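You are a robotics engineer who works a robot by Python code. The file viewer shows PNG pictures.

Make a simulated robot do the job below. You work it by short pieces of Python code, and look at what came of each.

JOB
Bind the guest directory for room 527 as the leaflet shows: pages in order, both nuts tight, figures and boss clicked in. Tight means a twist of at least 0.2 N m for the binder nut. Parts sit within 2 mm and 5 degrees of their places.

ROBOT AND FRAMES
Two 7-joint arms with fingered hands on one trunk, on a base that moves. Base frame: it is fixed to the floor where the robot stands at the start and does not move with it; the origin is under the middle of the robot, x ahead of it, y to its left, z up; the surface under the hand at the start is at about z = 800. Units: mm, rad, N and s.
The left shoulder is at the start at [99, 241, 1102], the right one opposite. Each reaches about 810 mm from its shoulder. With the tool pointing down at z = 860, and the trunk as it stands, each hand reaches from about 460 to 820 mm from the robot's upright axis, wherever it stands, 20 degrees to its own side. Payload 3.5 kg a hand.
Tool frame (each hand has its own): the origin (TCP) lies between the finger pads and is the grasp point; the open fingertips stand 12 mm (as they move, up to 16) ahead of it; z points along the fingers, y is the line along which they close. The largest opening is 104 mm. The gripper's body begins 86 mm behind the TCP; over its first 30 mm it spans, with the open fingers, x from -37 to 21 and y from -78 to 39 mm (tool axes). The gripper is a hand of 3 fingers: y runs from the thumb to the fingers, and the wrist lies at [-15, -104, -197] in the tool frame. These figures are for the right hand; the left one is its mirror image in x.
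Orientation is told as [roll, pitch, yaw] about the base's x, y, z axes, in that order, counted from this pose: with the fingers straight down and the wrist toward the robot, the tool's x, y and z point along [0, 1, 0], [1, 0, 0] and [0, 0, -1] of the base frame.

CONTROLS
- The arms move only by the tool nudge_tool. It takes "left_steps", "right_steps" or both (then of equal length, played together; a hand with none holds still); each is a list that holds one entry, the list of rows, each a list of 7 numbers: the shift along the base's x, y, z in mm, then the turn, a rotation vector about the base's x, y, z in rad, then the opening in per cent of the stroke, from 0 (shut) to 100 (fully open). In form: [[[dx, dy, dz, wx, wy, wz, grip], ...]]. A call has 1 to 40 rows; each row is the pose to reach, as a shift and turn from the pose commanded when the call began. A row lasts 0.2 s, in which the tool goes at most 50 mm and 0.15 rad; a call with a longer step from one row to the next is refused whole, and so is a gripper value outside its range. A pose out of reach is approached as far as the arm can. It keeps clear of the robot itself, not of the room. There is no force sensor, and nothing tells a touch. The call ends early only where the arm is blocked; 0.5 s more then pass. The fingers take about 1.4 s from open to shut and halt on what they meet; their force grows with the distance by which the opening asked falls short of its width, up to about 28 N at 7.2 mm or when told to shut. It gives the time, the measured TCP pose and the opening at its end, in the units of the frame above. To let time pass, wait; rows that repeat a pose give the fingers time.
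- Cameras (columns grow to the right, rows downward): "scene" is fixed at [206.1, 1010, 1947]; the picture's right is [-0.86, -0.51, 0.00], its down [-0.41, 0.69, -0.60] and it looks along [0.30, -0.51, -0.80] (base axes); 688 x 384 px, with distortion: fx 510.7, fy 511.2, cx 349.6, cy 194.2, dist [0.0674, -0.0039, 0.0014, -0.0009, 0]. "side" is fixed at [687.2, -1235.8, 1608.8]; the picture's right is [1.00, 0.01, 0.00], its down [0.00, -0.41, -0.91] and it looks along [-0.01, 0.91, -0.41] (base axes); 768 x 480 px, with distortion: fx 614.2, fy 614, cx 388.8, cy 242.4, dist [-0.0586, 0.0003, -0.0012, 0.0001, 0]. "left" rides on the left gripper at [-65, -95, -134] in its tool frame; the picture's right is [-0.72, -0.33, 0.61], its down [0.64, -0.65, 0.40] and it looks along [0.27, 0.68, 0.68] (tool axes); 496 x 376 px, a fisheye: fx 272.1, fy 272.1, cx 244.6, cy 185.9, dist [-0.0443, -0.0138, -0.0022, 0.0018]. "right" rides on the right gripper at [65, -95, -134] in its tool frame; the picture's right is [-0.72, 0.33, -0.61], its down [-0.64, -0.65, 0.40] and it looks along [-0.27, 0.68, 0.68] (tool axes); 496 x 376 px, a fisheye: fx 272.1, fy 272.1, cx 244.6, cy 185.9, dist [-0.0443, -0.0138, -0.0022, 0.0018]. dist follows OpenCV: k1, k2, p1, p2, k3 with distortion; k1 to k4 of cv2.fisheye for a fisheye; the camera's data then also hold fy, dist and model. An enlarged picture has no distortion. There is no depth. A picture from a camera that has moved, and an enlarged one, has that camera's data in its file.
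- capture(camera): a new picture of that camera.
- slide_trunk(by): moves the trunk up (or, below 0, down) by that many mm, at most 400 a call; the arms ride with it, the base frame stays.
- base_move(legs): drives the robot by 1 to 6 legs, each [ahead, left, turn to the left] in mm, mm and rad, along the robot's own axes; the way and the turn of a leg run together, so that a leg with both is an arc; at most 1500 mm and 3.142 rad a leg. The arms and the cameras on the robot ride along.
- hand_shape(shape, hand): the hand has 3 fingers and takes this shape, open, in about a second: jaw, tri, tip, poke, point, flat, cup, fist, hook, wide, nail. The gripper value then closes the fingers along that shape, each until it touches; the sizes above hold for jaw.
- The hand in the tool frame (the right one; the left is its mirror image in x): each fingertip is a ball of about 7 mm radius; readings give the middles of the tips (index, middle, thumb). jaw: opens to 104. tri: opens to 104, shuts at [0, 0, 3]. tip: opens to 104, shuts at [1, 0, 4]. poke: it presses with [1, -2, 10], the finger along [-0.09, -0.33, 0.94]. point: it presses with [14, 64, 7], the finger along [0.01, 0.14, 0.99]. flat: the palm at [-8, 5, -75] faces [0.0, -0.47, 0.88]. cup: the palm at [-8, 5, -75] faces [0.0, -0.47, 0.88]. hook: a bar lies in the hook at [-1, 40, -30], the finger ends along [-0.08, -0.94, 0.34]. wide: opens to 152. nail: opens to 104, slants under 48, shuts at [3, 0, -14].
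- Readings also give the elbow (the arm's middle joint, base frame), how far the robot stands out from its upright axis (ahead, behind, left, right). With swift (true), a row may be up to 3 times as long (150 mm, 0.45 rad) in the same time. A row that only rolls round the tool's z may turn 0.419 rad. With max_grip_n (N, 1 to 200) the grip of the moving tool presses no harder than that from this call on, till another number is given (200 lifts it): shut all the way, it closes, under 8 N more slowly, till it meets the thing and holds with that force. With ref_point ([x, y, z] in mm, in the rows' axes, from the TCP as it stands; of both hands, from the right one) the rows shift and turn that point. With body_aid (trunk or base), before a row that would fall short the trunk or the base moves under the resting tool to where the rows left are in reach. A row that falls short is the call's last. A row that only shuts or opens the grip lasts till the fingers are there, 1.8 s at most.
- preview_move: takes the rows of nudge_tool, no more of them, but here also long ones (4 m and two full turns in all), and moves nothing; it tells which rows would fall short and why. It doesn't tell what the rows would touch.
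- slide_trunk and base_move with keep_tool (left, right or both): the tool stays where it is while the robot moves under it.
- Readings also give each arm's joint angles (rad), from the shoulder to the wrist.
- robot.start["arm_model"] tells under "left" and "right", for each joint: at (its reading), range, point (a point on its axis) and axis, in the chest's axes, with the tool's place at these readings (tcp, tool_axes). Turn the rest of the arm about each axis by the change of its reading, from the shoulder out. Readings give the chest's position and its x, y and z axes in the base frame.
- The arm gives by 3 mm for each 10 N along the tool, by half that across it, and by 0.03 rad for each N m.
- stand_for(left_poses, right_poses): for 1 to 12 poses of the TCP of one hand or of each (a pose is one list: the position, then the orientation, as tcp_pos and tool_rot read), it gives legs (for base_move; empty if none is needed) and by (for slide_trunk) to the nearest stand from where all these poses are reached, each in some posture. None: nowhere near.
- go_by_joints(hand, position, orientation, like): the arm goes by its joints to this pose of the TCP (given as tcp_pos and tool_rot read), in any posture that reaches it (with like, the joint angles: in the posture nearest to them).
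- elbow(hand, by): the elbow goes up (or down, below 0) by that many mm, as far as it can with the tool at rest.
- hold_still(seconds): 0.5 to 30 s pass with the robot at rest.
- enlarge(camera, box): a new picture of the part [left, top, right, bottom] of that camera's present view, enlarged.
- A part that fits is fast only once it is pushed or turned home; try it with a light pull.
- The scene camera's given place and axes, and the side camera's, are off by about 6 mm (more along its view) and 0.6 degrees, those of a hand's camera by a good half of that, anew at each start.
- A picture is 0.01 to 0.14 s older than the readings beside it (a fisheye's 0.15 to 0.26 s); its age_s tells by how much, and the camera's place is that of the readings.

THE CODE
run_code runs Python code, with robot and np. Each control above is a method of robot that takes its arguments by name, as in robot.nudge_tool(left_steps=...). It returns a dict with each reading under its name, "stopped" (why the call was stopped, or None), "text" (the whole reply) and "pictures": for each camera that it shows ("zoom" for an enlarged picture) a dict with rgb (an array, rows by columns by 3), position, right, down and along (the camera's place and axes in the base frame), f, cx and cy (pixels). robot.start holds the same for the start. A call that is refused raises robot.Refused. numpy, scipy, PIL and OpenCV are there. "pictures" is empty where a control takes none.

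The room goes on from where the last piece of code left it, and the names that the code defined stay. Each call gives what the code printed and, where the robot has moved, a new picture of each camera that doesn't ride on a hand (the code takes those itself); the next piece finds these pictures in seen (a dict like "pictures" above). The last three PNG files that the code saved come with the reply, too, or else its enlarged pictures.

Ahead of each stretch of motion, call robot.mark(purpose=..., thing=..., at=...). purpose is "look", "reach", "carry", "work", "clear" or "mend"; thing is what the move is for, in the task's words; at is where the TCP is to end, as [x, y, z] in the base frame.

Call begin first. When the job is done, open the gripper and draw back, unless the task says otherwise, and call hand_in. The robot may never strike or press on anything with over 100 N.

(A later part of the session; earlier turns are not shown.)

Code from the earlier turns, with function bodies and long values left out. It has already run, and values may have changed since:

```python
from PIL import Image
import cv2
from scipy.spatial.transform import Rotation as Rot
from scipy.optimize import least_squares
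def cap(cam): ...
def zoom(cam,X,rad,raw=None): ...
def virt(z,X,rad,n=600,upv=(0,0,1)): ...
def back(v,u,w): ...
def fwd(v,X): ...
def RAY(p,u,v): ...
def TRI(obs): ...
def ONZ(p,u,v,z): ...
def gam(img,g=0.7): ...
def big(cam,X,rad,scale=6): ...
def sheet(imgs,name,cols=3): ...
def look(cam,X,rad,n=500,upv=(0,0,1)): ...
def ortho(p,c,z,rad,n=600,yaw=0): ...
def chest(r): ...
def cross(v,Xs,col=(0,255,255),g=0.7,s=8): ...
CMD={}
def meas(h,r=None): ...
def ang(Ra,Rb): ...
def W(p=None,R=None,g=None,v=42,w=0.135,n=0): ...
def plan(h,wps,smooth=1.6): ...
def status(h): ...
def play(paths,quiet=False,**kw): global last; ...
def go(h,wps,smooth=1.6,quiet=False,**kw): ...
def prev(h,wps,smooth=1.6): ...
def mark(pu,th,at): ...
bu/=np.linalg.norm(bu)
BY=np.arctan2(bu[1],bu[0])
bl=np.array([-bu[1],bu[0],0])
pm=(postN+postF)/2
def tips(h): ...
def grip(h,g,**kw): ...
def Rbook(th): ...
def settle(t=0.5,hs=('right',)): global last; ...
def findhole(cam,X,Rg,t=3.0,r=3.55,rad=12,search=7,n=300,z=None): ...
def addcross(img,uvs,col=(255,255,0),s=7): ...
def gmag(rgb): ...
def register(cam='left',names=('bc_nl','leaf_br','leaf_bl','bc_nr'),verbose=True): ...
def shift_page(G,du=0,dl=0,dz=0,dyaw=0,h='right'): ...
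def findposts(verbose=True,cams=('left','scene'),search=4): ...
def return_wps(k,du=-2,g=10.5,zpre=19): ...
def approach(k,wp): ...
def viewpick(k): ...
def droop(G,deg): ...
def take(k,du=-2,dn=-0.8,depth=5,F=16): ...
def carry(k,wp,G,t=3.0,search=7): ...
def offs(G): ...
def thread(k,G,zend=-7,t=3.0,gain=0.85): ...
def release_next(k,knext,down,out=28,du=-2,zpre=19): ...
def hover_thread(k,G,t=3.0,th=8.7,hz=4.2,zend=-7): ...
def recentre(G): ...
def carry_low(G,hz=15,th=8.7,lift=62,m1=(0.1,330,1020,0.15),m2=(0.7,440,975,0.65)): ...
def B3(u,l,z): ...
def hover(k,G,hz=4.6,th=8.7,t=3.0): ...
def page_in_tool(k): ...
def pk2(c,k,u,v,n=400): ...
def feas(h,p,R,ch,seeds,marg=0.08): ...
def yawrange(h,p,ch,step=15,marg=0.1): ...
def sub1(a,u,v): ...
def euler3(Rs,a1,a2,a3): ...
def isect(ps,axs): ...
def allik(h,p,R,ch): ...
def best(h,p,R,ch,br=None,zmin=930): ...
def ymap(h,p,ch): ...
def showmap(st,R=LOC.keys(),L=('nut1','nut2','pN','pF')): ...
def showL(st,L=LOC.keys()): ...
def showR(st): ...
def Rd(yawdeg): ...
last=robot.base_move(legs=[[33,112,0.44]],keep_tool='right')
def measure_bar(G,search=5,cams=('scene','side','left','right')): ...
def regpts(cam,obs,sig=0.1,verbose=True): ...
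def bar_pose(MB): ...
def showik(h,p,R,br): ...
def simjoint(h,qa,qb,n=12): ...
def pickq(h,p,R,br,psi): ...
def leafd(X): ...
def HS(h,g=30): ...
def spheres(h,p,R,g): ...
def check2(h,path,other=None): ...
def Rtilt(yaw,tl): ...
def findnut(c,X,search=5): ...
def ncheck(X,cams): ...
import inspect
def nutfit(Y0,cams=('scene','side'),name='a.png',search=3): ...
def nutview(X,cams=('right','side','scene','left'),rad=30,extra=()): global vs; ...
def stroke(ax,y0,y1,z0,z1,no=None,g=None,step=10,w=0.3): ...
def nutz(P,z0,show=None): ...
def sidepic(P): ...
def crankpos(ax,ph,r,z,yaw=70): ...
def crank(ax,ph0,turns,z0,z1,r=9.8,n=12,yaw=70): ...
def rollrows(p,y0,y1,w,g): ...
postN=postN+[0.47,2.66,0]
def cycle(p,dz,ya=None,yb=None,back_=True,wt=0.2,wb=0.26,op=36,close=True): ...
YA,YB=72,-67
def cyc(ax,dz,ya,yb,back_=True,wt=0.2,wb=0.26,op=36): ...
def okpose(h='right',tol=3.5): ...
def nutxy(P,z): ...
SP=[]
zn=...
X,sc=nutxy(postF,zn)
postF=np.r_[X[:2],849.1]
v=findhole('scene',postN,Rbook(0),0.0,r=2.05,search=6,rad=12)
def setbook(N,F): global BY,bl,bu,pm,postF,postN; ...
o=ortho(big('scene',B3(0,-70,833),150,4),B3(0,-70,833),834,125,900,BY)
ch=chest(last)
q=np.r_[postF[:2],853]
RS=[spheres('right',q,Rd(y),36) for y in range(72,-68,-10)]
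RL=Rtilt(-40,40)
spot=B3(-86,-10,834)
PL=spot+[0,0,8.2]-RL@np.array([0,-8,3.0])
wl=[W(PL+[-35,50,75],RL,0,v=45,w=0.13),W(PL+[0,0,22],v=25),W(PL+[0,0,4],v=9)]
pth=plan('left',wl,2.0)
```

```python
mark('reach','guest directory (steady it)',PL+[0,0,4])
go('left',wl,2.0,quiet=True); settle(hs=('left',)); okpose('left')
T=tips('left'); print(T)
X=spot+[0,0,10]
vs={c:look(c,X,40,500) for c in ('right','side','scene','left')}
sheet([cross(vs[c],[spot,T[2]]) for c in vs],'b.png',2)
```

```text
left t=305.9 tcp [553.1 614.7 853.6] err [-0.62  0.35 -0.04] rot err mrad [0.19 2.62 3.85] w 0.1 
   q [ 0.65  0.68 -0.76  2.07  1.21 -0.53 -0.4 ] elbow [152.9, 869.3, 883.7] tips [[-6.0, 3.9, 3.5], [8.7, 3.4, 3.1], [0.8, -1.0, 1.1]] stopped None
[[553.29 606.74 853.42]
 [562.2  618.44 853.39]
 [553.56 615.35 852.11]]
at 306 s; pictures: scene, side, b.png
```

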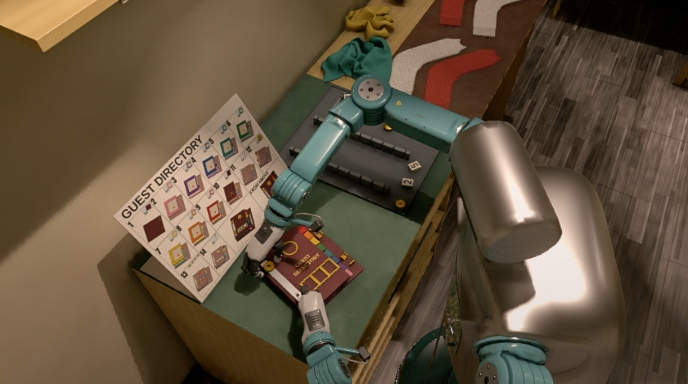

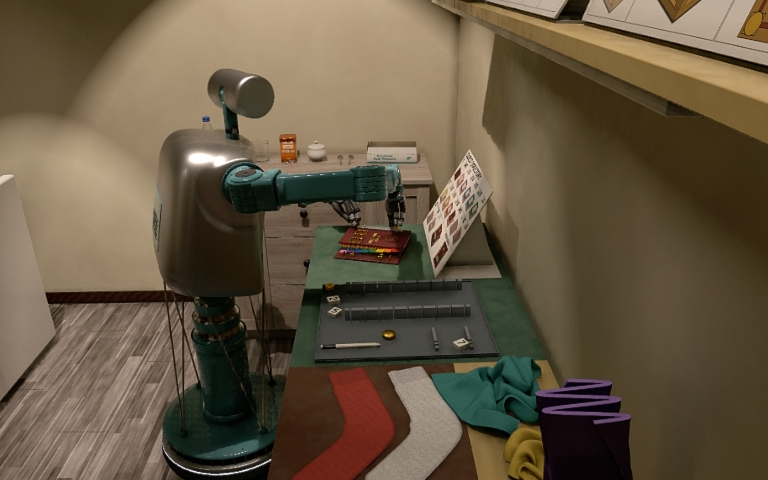

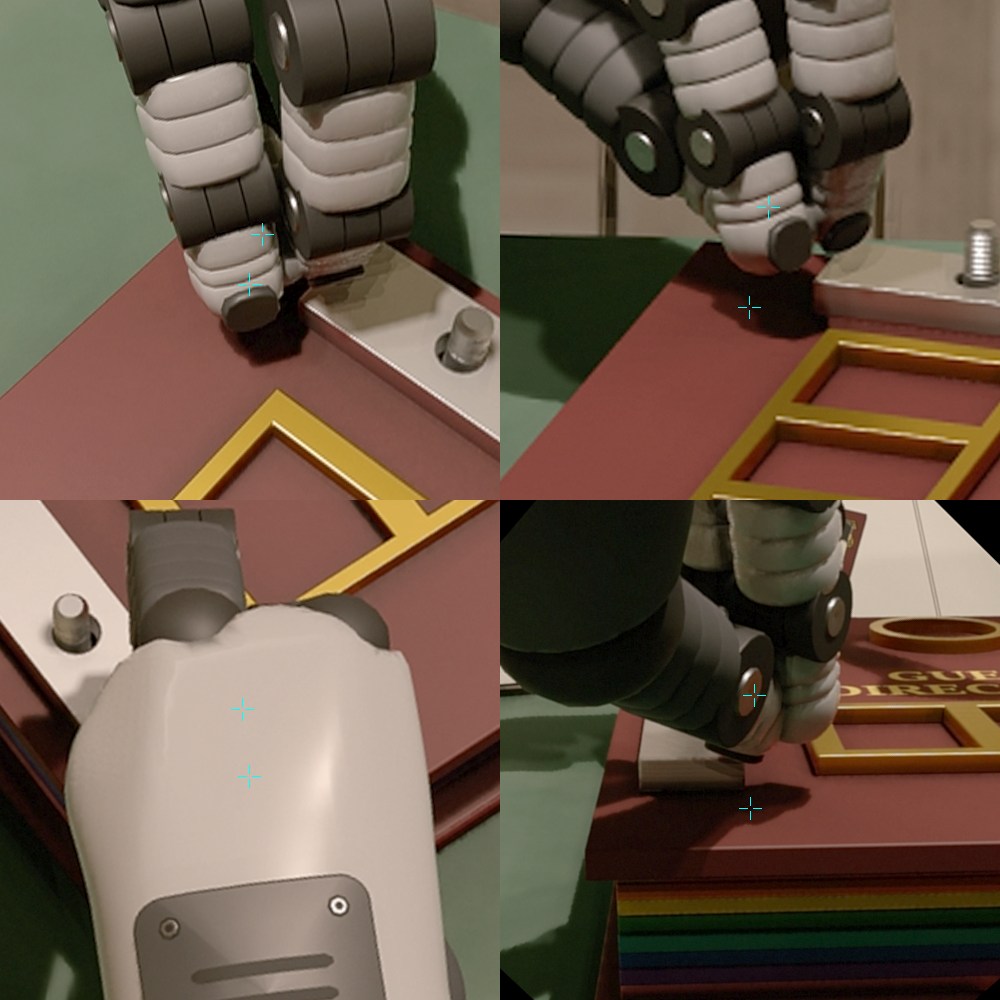

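```python
p=CMD['left'][0]; d=-6*bu-16*bl
tgt=p+d+[0,0,-11.5]
mark('work','guest directory (steady it)',tgt)
go('left',[W(p+d+[0,0,-3],n=2),W(tgt,n=3)],1.0,quiet=True); settle(hs=('left',))
T=tips('left'); print(T); spot=B3(-88,-26,834); X=spot+[0,0,10]
vs={c:look(c,X,40,500) for c in ('right','side','scene','left')}
sheet([cross(vs[c],[spot]) for c in vs],'b.png',2)
print(nutxy(postF,853.25))
```

```text
left t=308.1 tcp [542.7 600.5 843. ] err [-1.46  0.32  0.86] rot err mrad [-3.07 -2.48  3.49] w 0.1 
   q [ 0.6   0.66 -0.77  2.1   1.13 -0.52 -0.37] elbow [139.9, 861.0, 876.2] tips [[-5.8, 0.7, 2.9], [11.5, 2.9, 3.1], [2.2, 1.5, 0.5]] stopped None
[[540.84 594.5  841.24]
 [553.3  606.64 842.5 ]
 [545.24 601.25 843.59]]
(array([685.16, 595.19, 853.25]), np.float64(0.7149003878023557))
at 308 s; pictures: scene, side, b.png
```

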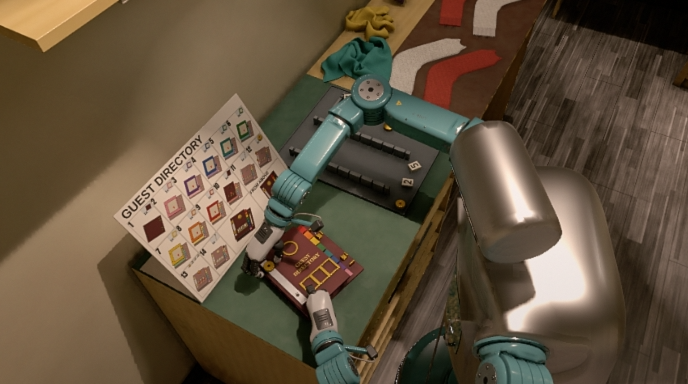

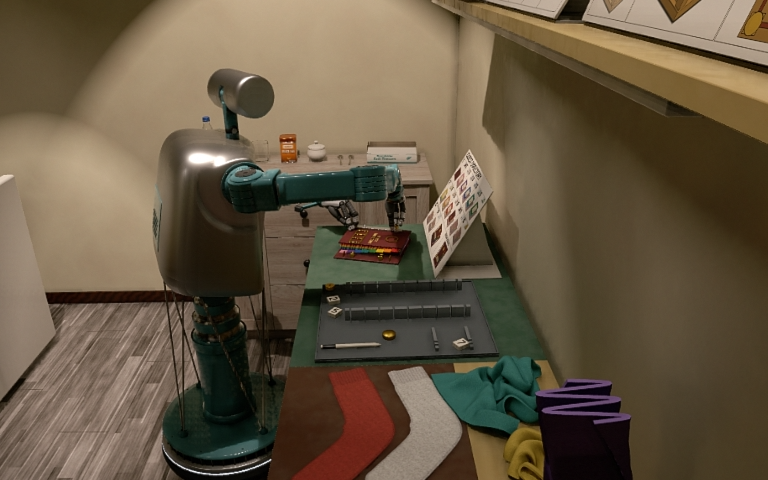

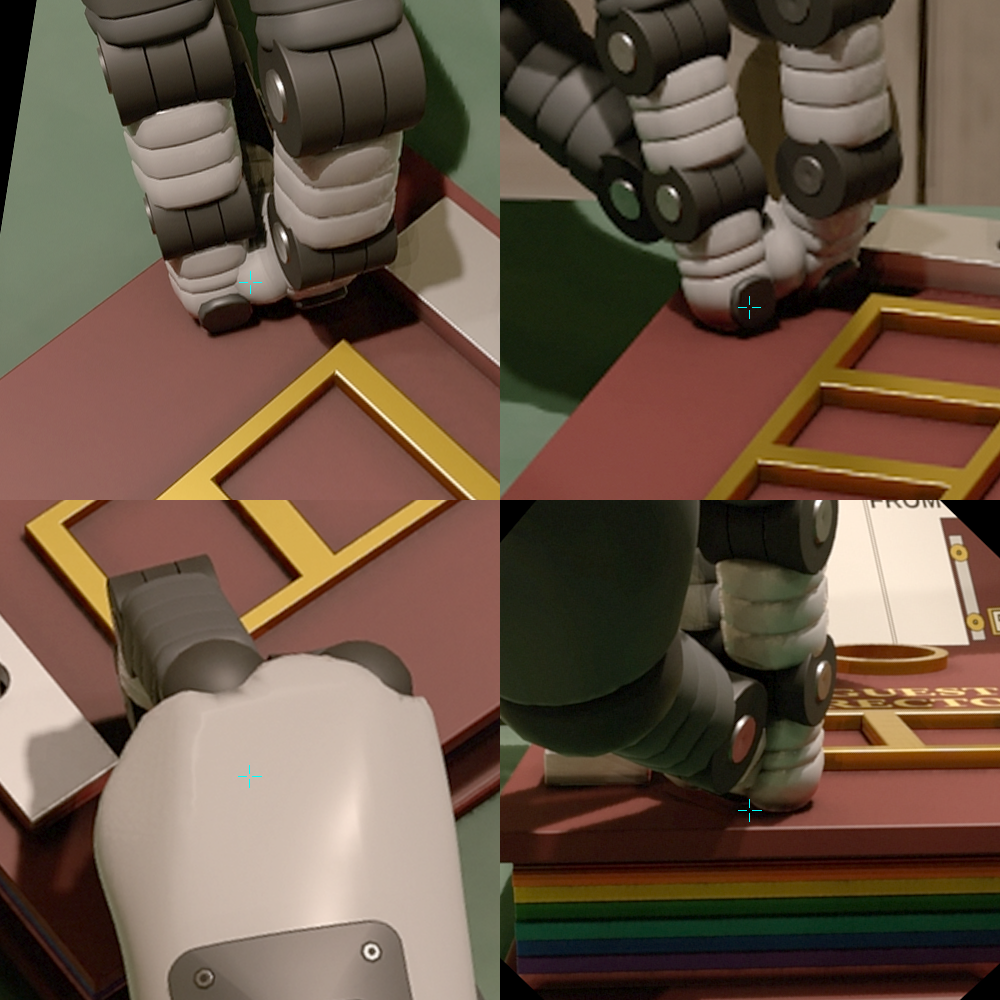

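```python
def nutang(P,z,cam='scene'):
    X=np.r_[P[:2],z]; n=360; v=ortho(zoom(cam,X,26),X,z,16,n); s=32/n
    I=cv2.GaussianBlur(gam(v['rgb'],0.6).astype(np.float32),(0,0),1.2); gx=np.gradient(I,axis=1); gy=np.gradient(I,axis=0)
    best_=None; A=np.arange(0,30,0.5); S=[]
    for a in A:
        k=np.radians(a+30*np.arange(12)); t=np.linspace(-3.0,3.0,9); sc=[]
        nx,ny=np.cos(k)[:,None],np.sin(k)[:,None]
        for ap in (12.3,12.55,12.8):
            x=ap*nx-t*ny; y=ap*ny+t*nx; U=(n/2-y/s).astype(np.float32); V=(n/2-x/s).astype(np.float32)
            GX=cv2.remap(gx,U,V,cv2.INTER_LINEAR); GY=cv2.remap(gy,U,V,cv2.INTER_LINEAR)
            gn=np.linalg.norm(GX*(-ny)[...,None]+GY*(-nx)[...,None],axis=2); gt=np.linalg.norm(GX*(-nx)[...,None]+GY*(ny)[...,None],axis=2)
            sc.append(((gn-2*gt)/(np.hypot(gn,gt)+3)).mean())
        S.append(max(sc))
    S=np.array(S); c=(S*np.exp(1j*np.radians(A*12))).sum(); return round(float(np.degrees(np.angle(c))/12%30),1),v
def sideh(P,z0):
    """height of the nut's top from the far edge of its top face in the side picture"""
    S=sidepic(P); I=S['rgb'].astype(float); m=(I[...,0]-I[...,2])/(I.sum(2)+1); col=cv2.GaussianBlur(m,(0,0),1.5)[:,312:335].mean(1)
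    y0=int(fwd(S,np.r_[P[0],P[1]+12.7,z0][None])[0][1]); g=np.gradient(col); j=y0-25+np.argmax(g[y0-25:y0+25])
    o,d=RAY(*back(S,323,j)); return round(float(o[2]+d[2]*(P[1]+12.65-o[1])/d[1]),2),S
zn=853.25; a0,_=nutang(postF,zn); h,S=sideh(postF,zn); print(a0,h); SP=[S]
first=True
for k in range(3):
    X,sc=nutxy(postF,zn)
    if sc<0.55 or not okpose() or np.linalg.norm(X[:2]-postF[:2])>3: break
    postF=np.r_[X[:2],849.1]
    ax=np.r_[X[:2]+[-0.5,-0.2],max(zn+0.7,853.4)]
    mark('work','binder nut (far post)',ax)
    pa={'right':cyc(ax,0.4,YA,YB)}
    if first: pa['left']=plan('left',[W(CMD['left'][0]+[0,0,-2.5],n=1.5)],0.5); first=False
    play(pa,quiet=True); zn-=0.38
    X,sc=nutxy(postF,zn); a,_=nutang(X,zn); h,S=sideh(X,zn); SP.append(S); print(k,'t %.1f'%last['time'],X,round(float(sc),2),'ang',a,'d',round((a0-a)%30,1),'h',h,'left err',meas('left')[0]-CMD['left'][0]); 
    if abs((a0-a)%30-19)>7: break
    a0=a
sheet([cross(S,[np.r_[postF[:2],856],np.r_[postF[:2],839]]) for S in (SP[0],SP[-1])],'c.png',2)
```

```text
5.3 852.97
0 t 315.3 [684.13 593.88 852.87] 0.7 ang 28.7 d 6.6 h 852.61 left err [-0.46  2.02  2.26]
at 315 s; pictures: scene, side, c.png
```

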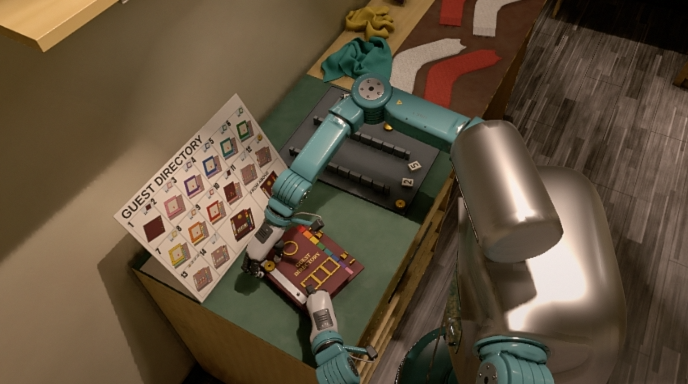

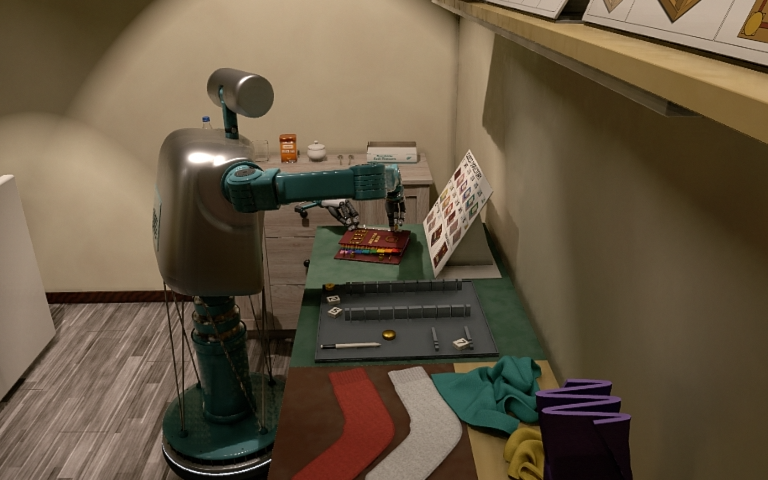

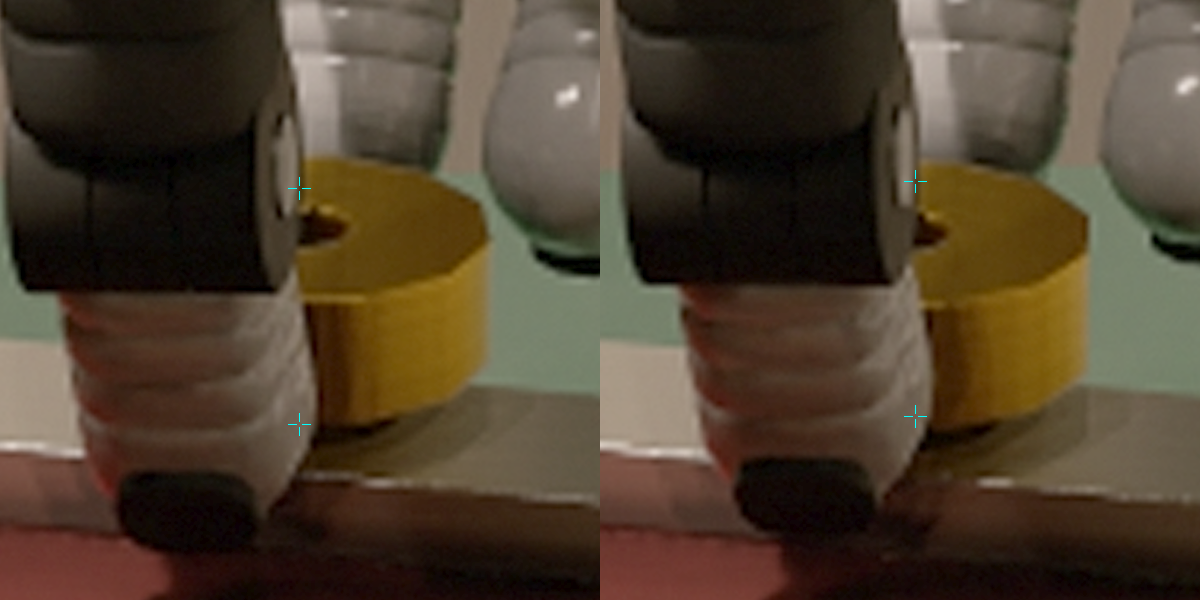

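```python
a0=a; h0=h
for k in range(5):
    X,sc=nutxy(postF,zn)
    if sc<0.55 or not okpose() or np.linalg.norm(X[:2]-postF[:2])>3: break
    postF=np.r_[X[:2],849.1]
    ax=np.r_[X[:2]+[-0.3,0.1],max(zn+0.7,853.2)]
    mark('work','binder nut (far post)',ax)
    play({'right':cyc(ax,0.4,YA,YB)},quiet=True); zn=h0+0.28-0.35
    X,sc=nutxy(postF,zn); a,_=nutang(X,zn); h,S=sideh(X,zn); SP.append(S); print(k,'t %.1f'%last['time'],X,round(float(sc),2),'ang',a,'d',round((a0-a)%30,1),'h',h,'left err',meas('left')[0]-CMD['left'][0]); 
    done=h0-h<0.2; a0=a; h0=h; zn=h+0.28
    if done: break
sheet([cross(S,[np.r_[postF[:2],856],np.r_[postF[:2],839]]) for S in (SP[-2],SP[-1])],'c.png',2)
nutview(postF,rad=34)
```

```text
0 t 322.2 [687.35 595.02 852.54] 0.16 ang 2.7 d 26.0 h 851.38 left err [-2.56  2.22  4.66]
at 322 s; pictures: scene, side, c.png, b.png
```

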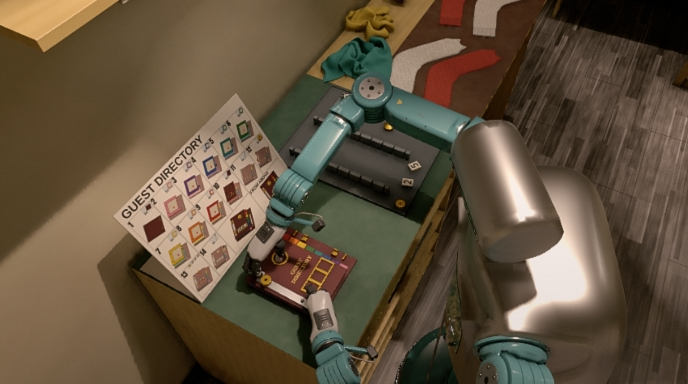

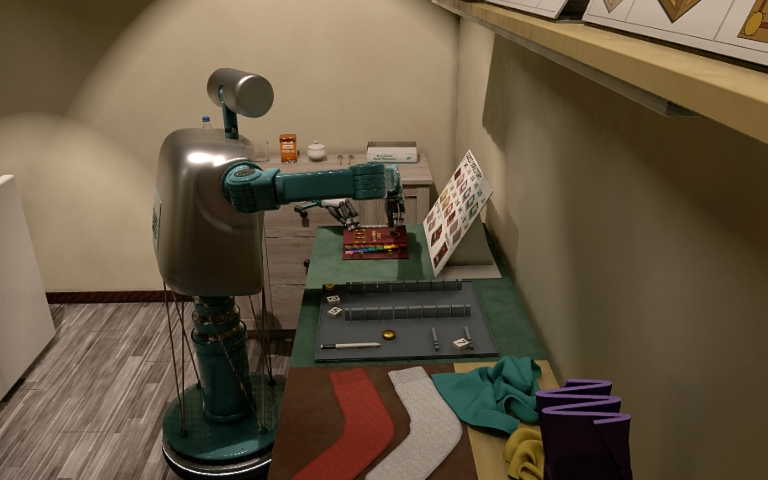

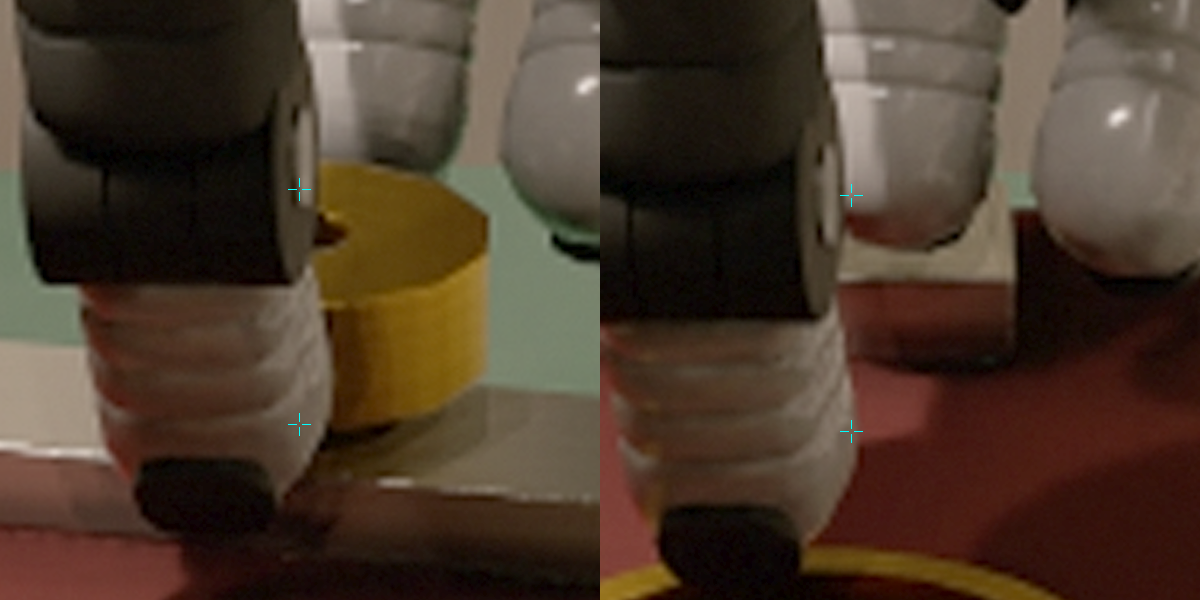

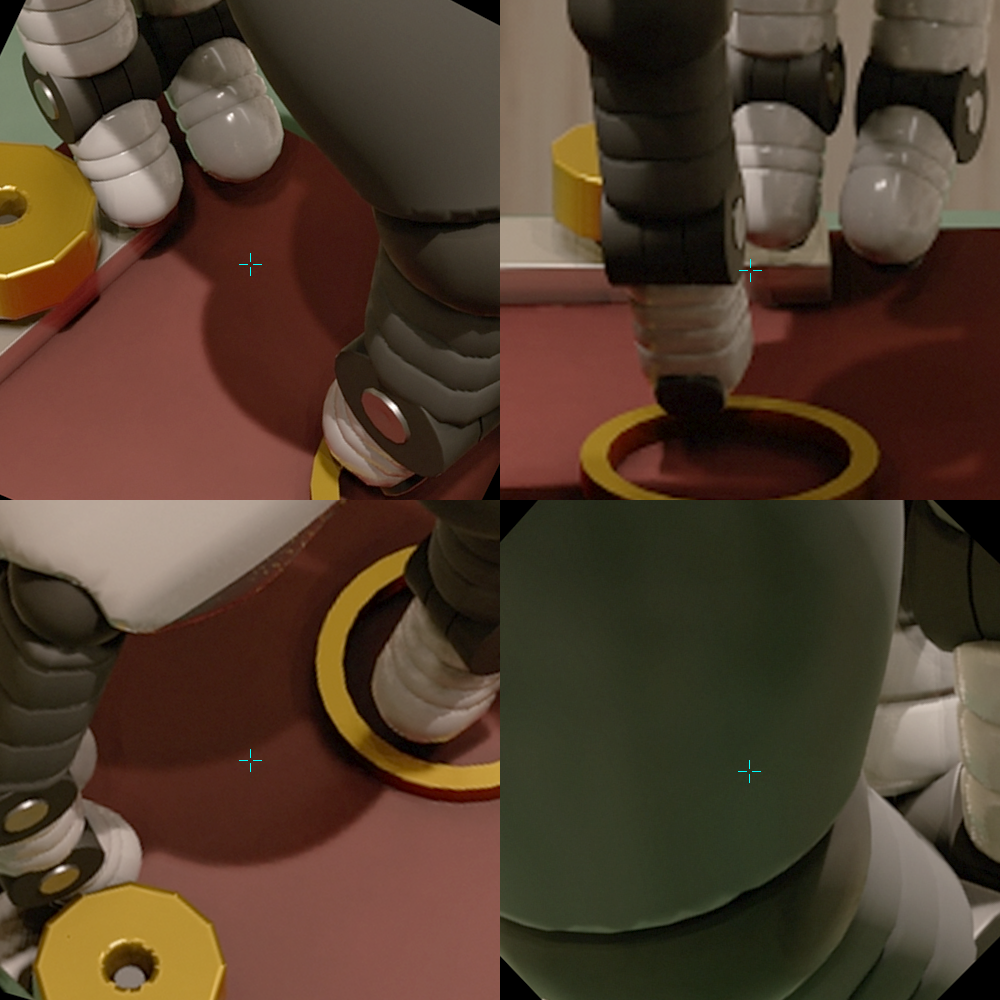

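```python
status('right'); status('left')
c=np.array([620,560,833])
o=ortho(big('scene',c,170,4),c,834,140,900,0); Image.fromarray(gam(o['rgb'],0.7)).save('a.png')
X=np.array([640,600,835]); v=virt(big('side',X,130,6),X,110,1000,(0,0,1)); Image.fromarray(gam(v['rgb'],0.7)[200:900]).save('b.png')
sheet([cap('right')['rgb'],cap('left')['rgb']],'c.png',2)
vn=findhole('scene',np.array([668,627,852.7]),Rbook(0),0.0,r=3.3,search=8,rad=22,n=450); print(ONZ(*vn['ob'],852.7),vn['score'])
```

```text
right t=322.2 tcp [683.1 593.2 855.1] err [-0.72 -0.78  1.93] rot err mrad [-0.92 -2.85  3.36] w 37.5 
   q [ 1.91  0.53 -1.91  1.63 -1.72  0.67 -2.76] elbow [620.6, 225.4, 1128.8] tips [[6.3, 26.1, 4.5], [-11.1, 26.5, 3.4], [0.2, -27.2, 2.5]] stopped None
left t=322.2 tcp [541.6 602.4 844.3] err [-2.56  2.22  4.66] rot err mrad [ 1.85 -1.37  4.06] w 0.1 
   q [ 0.59  0.66 -0.77  2.09  1.14 -0.51 -0.38] elbow [144.9, 859.7, 879.7] tips [[-6.0, 0.4, 2.9], [11.7, 2.6, 3.2], [3.0, 3.7, 1.9]] stopped None
[669.34 628.17 852.7 ] 0.7735937202321799
at 322 s; pictures: a.png, b.png, c.png
```

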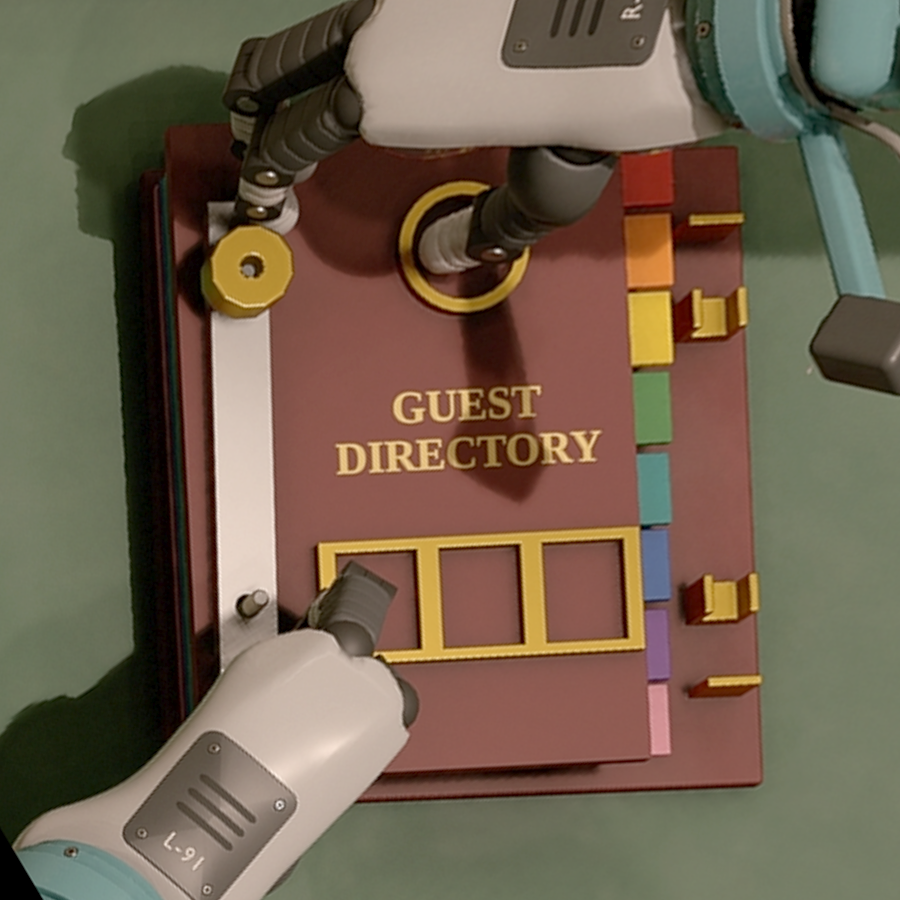

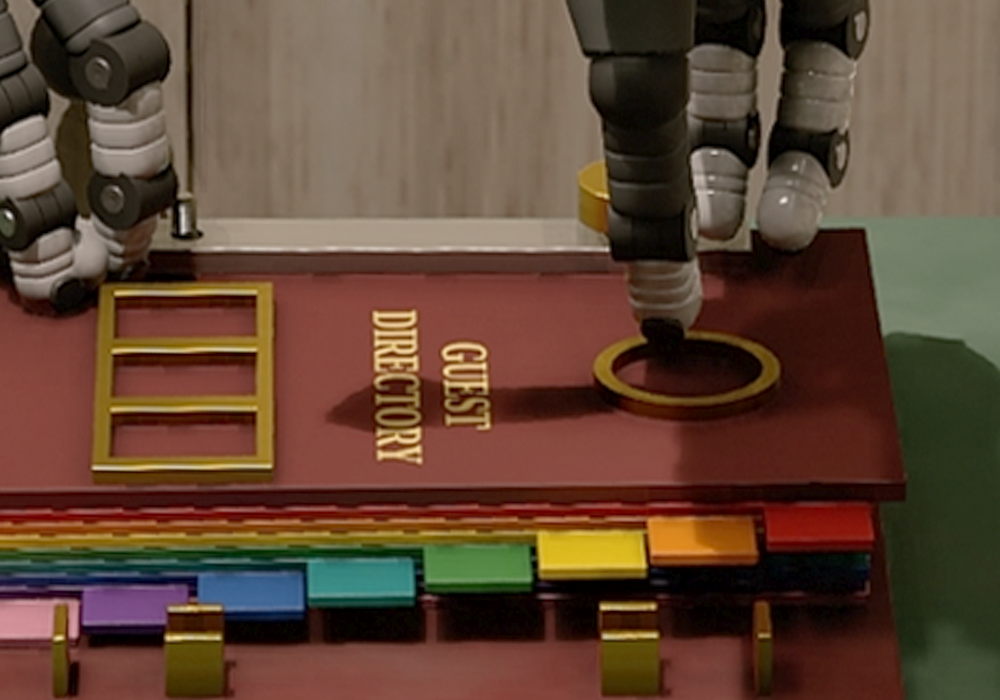

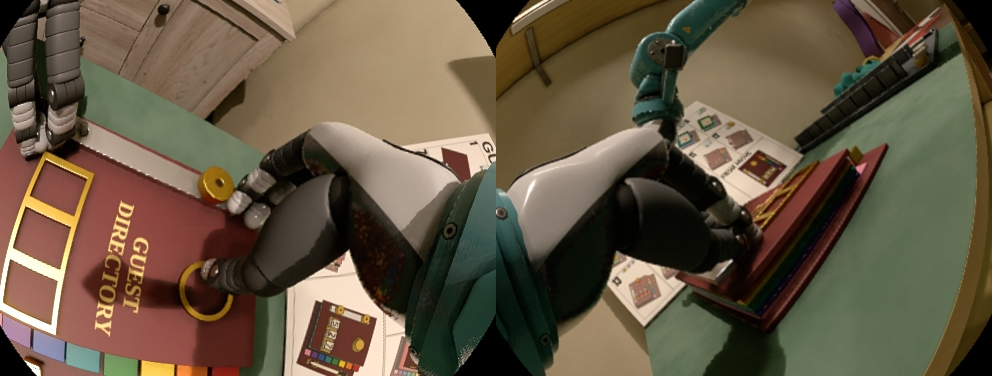

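```python
Nn=ONZ(*vn['ob'],852.7); NO=np.array([-1.5,-0.5,0]); p=CMD['right'][0]
tgt=np.r_[Nn[:2],853.4]-Rd(68)@NO+[-0.3,0.3,0]
wps=[W(p+[1,-2,8],n=1.2),W(p+[0,0,18],n=1.2),W(tgt+[0,0,18],Rd(68),v=16)]
check2('right',plan('right',wps,1.0),[(CMD['left'][0],CMD['left'][1],0)])
mark('mend','binder nut (far post)',tgt+[0,0,18])
go('right',wps,1.0,quiet=True); settle()
X,sc=nutxy(Nn,852.7); print(X,sc,nutang(X,852.7)[0]); h,S=sideh(X,852.7); print(h)
Image.fromarray(cross(S,[np.r_[X[:2],852.7],np.r_[X[:2],839]])).save('c.png')
nutview(np.r_[X[:2],845],rad=24)
```

```text
leaflet    86   90   94   98  103  105
zmin      846  853  859  861  861  861
other      99  101   98   89   80   75
ikerr       0    0    0    0    0    0
marg       24   23   24   32   40   43
q end [ 1.9   0.43 -1.83  1.6  -1.82  0.78 -2.57] elbow [ 618.  254. 1126.]
right t=324.3 tcp [666.7 628.8 872.4] err [-1.14 -0.7   1.  ] rot err mrad [-0.93  0.37  3.18] w 37.5 
   q [ 1.96  0.42 -1.91  1.61 -1.77  0.72 -2.56] elbow [616.7, 257.5, 1142.8] tips [[6.3, 26.1, 4.5], [-11.1, 26.5, 3.4], [0.2, -27.2, 2.5]] stopped None
[670.91 627.76 852.7 ] 0.7408290937624337 4.1
852.68
at 326 s; pictures: scene, side, c.png, b.png
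```

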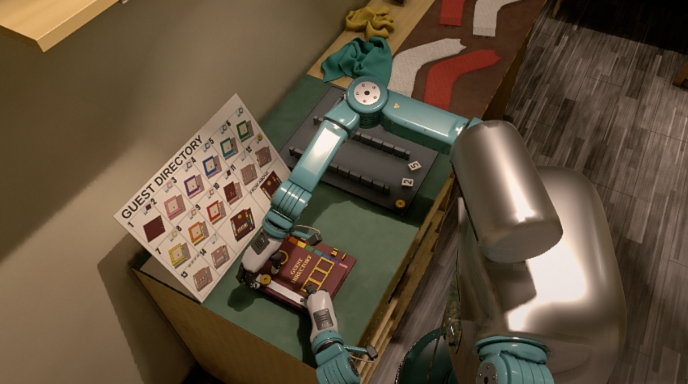

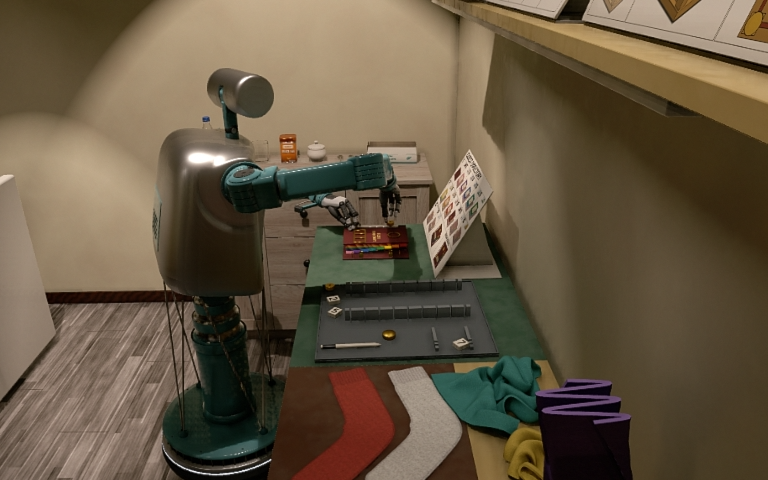

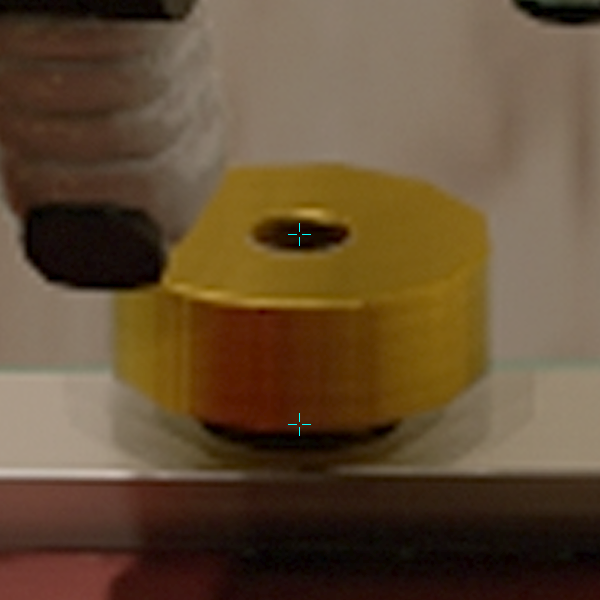

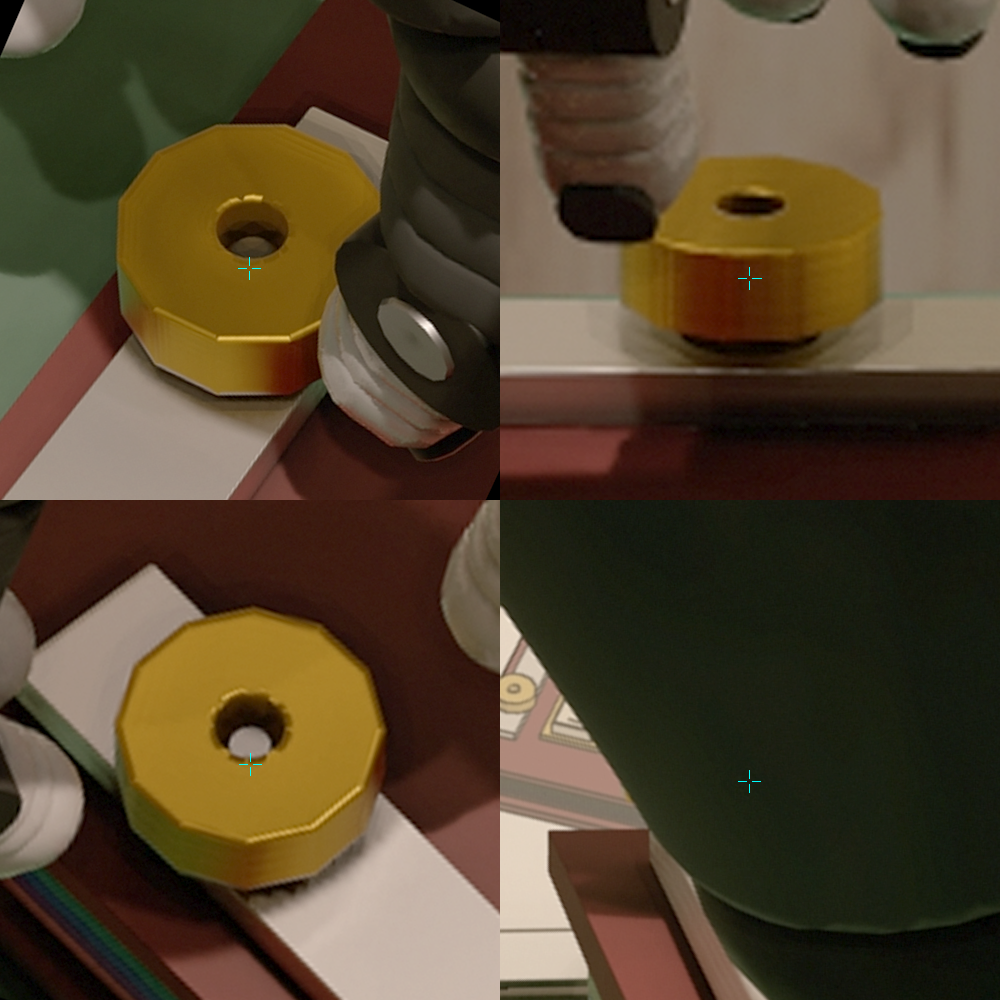

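```python
v=findhole('scene',np.array([570,624.5,849.1]),Rbook(0),0.0,r=2.05,search=6,rad=12); Nn=ONZ(*v['ob'],849.1); print(Nn,v['score'])
F1=X.copy(); setbook(Nn,F1)
tgt=np.r_[F1[:2],854.2]-Rd(68)@NO+[0.4,0.5,0]
mark('mend','binder nut (far post)',tgt)
go('right',[W(tgt+[0,0,12],n=1),W(tgt,n=2)],1.0,quiet=True)
grip('right',0,max_grip_n=16,quiet=True); settle()
X,sc=nutxy(F1,852.8); print(X,sc,nutang(X,852.8)[0])
nutview(np.r_[X[:2],845],rad=30)
```

```text
[570.66 623.79 849.1 ] 0.7334748093759689
book [570.66 623.79 849.1 ] [670.91 627.76 849.1 ] dist 100.33 yaw 2.27
right t=328.7 tcp [672.7 628.2 856.1] err [ 2.59 -1.08  1.9 ] rot err mrad [-1.49 -3.71  2.18] w 15.3 
   q [ 1.92  0.41 -1.92  1.58 -1.8   0.7  -2.56] elbow [617.9, 257.9, 1129.2] tips [[5.2, 12.6, 2.8], [-11.4, 7.1, 2.2], [0.3, -16.7, 1.9]] stopped None
[668.84 628.69 852.8 ] 0.7441236637126124 12.2
at 329 s; pictures: scene, side, b.png
```

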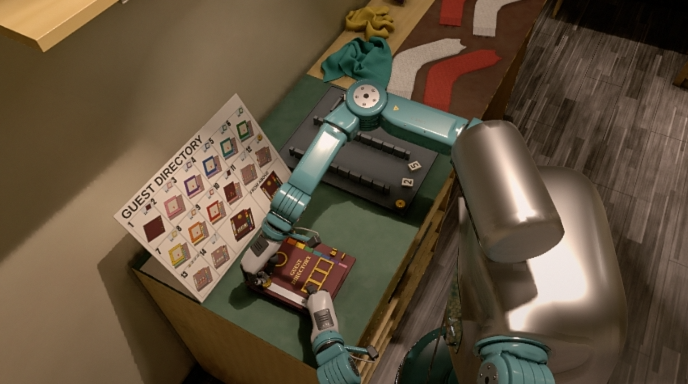

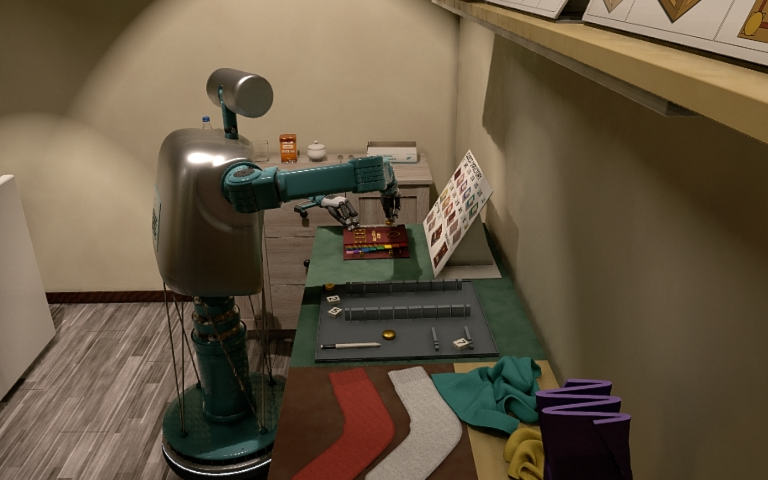

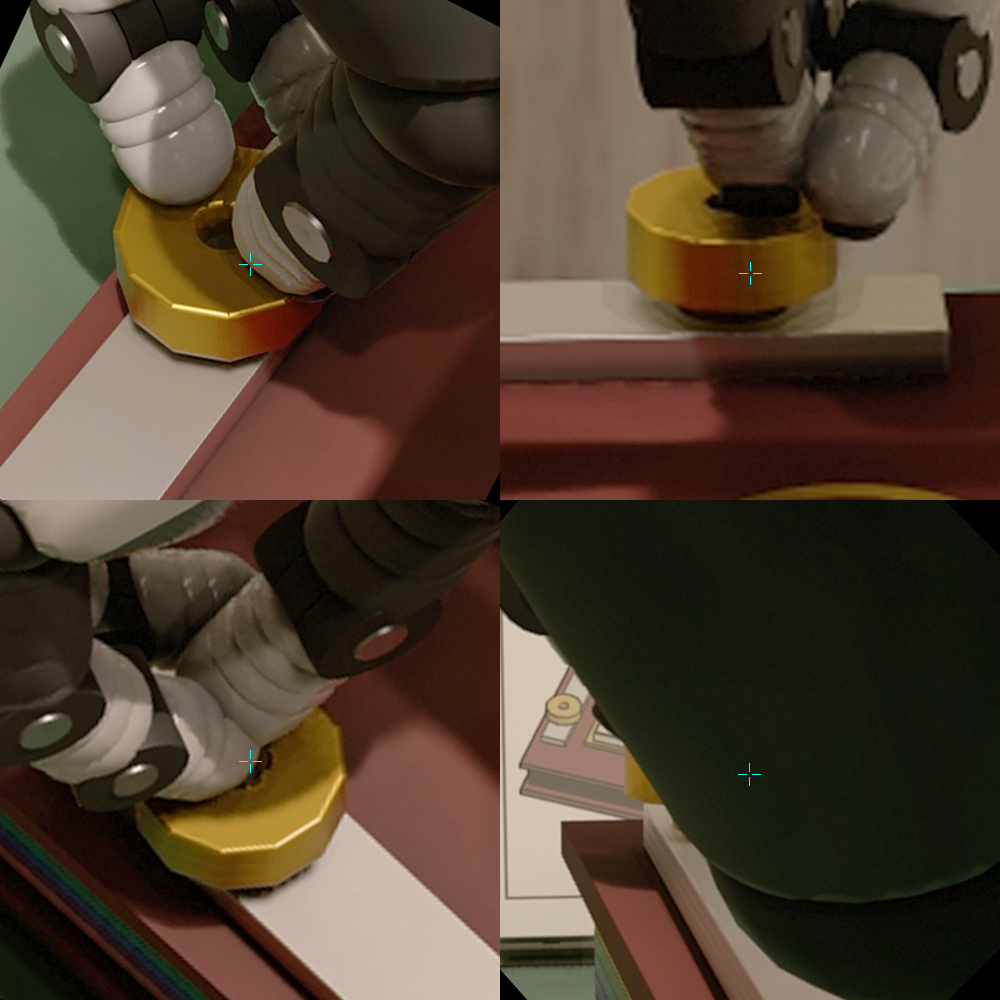

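```python
def Rn(y): return Rtilt(y,3)
p=CMD['right'][0]
mark('mend','binder nut (far post)',p)
go('right',[W(p+[0,0,14],n=2),W(p+[-1,0,15],Rn(72),38,n=2)],0.6,quiet=True); settle()
X,sc=nutxy(np.array([669,628.5]),852.8); print(X,sc,nutang(X,852.8)[0]); h,S=sideh(X,852.7); print(h)
T=tips('right'); print(T)
nutview(np.r_[X[:2],849],rad=36,extra=list(T))
```

```text
right t=332.1 tcp [669.3 628.3 869.7] err [ 0.19 -0.98  0.5 ] rot err mrad [ 2.55 -3.97  5.2 ] w 38.9 
   q [ 1.93  0.46 -1.9   1.62 -1.78  0.65 -2.65] elbow [617.0, 243.8, 1130.1] tips [[6.3, 25.7, 4.7], [-11.0, 26.5, 4.1], [0.3, -28.0, 2.8]] stopped None
[666.79 632.17 852.8 ] 0.7307629549042121 26.1
851.25
[[671.19 654.91 866.43]
 [687.9  650.38 867.12]
 [660.57 601.9  865.34]]
at 332 s; pictures: scene, side, b.png
```

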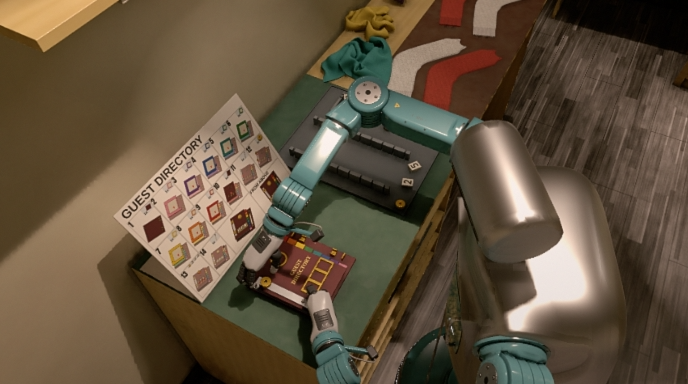

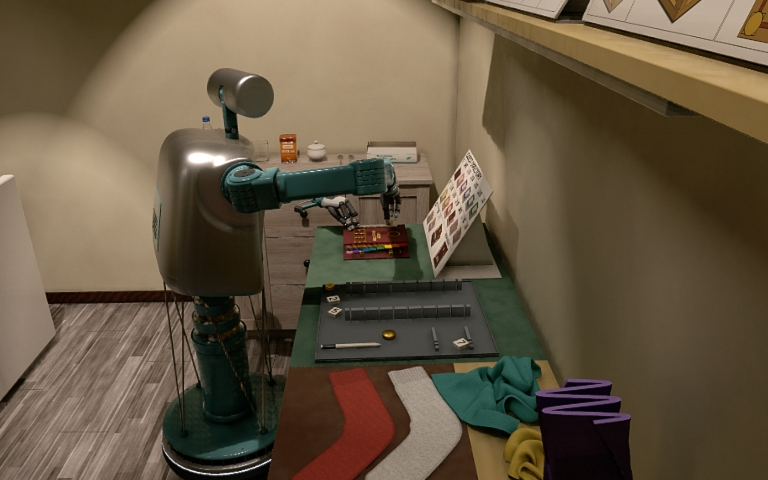

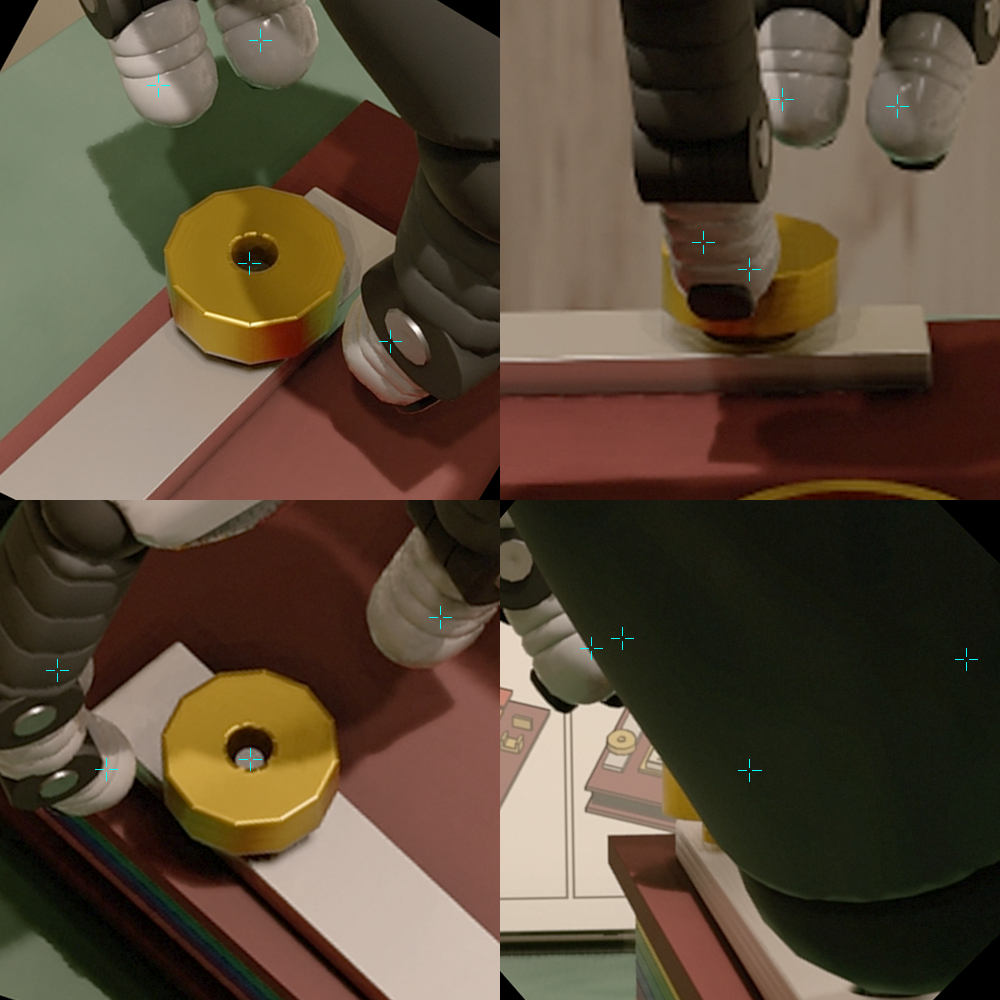

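```python
def handfix(pts,verbose=True,name=None):
    """true minus read position of the right hand, from known points seen by its camera. pts: (X,r)"""
    obs=[]; ims=[]
    for X_,r in pts:
        v=findhole('right',X_,Rbook(0),0.0,r=r,search=7,rad=max(15,r+9),n=450); obs.append((X_,RAY(*v['ob']))); ims.append(v['show']); 
        if verbose: print('  score %.2f'%v['score'],ONZ(*v['ob'],X_[2])-X_)
    O=obs[0][1][0]
    def res(x):
        r=[]
        for X_,(o,d) in obs:
            d2=Rot.from_rotvec(x[3:]).apply(d); e=X_-(o+x[:3]); r+=list((e-d2*(e@d2))/0.12)
        return np.r_[r,x[:3]/3,x[3:]/0.003]
    s=least_squares(res,np.zeros(6),x_scale=[1]*3+[1e-3]*3); p,R=meas('right')
    pt=O+s.x[:3]+Rot.from_rotvec(s.x[3:]).apply(p-O)
    if name: sheet(ims,name,len(ims))
    if verbose: print('true tcp',pt,'-read',pt-p,'-cmd',pt-CMD['right'][0],'rot',s.x[3:]*1000,'res',np.linalg.norm(res(s.x)[:-6].reshape(-1,3),axis=1)*0.12)
    return pt
v=findhole('scene',np.array([567,624.5,849.1]),Rbook(0),0.0,r=2.05,search=6,rad=12); Nn=ONZ(*v['ob'],849.1); print(Nn,v['score'])
setbook(Nn,X)
vs_=findhole('scene',B3(58.5,-72.1,838),Rbook(0),0.0,r=16.15,search=4,rad=26,n=450); vd_=findhole('side',B3(58.5,-72.1,838),Rbook(0),0.0,r=20.2,search=5,rad=28,n=450)
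print(vs_['score'],vd_['score'],TRI([vs_['ob'],vd_['ob']]),B3(58.5,-72.1,838)); sheet([vs_['show'],vd_['show']],'a.png',2)
pt=handfix([(np.r_[X[:2],852.8],3.3),(postN,2.05)],name='c.png')
S=look('side',np.r_[X[:2],862],30,900); Image.fromarray(cross(S,list(T+pt-meas('right')[0]))).save('b.png')
```

```text
[566.72 624.69 849.1 ] 0.7758208857651324
book [566.72 624.69 849.1 ] [666.79 632.17 849.1 ] dist 100.35 yaw 4.28
0.5683522932824885 0.7064084184596497 (array([681.51, 561.48, 837.65]), array([0.03, 0.03])) [680.47 560.89 838.  ]
  score 0.76 [-0.4 -1.3  0. ]
  score 0.62 [ 2.53 -4.47  0.  ]
true tcp [667.56 627.79 873.62] -read [-1.74 -0.51  3.92] -cmd [-1.55 -1.49  4.42] rot [  0.6   10.57 -21.49] res [0.38 0.39]
at 332 s; pictures: a.png, c.png, b.png
```

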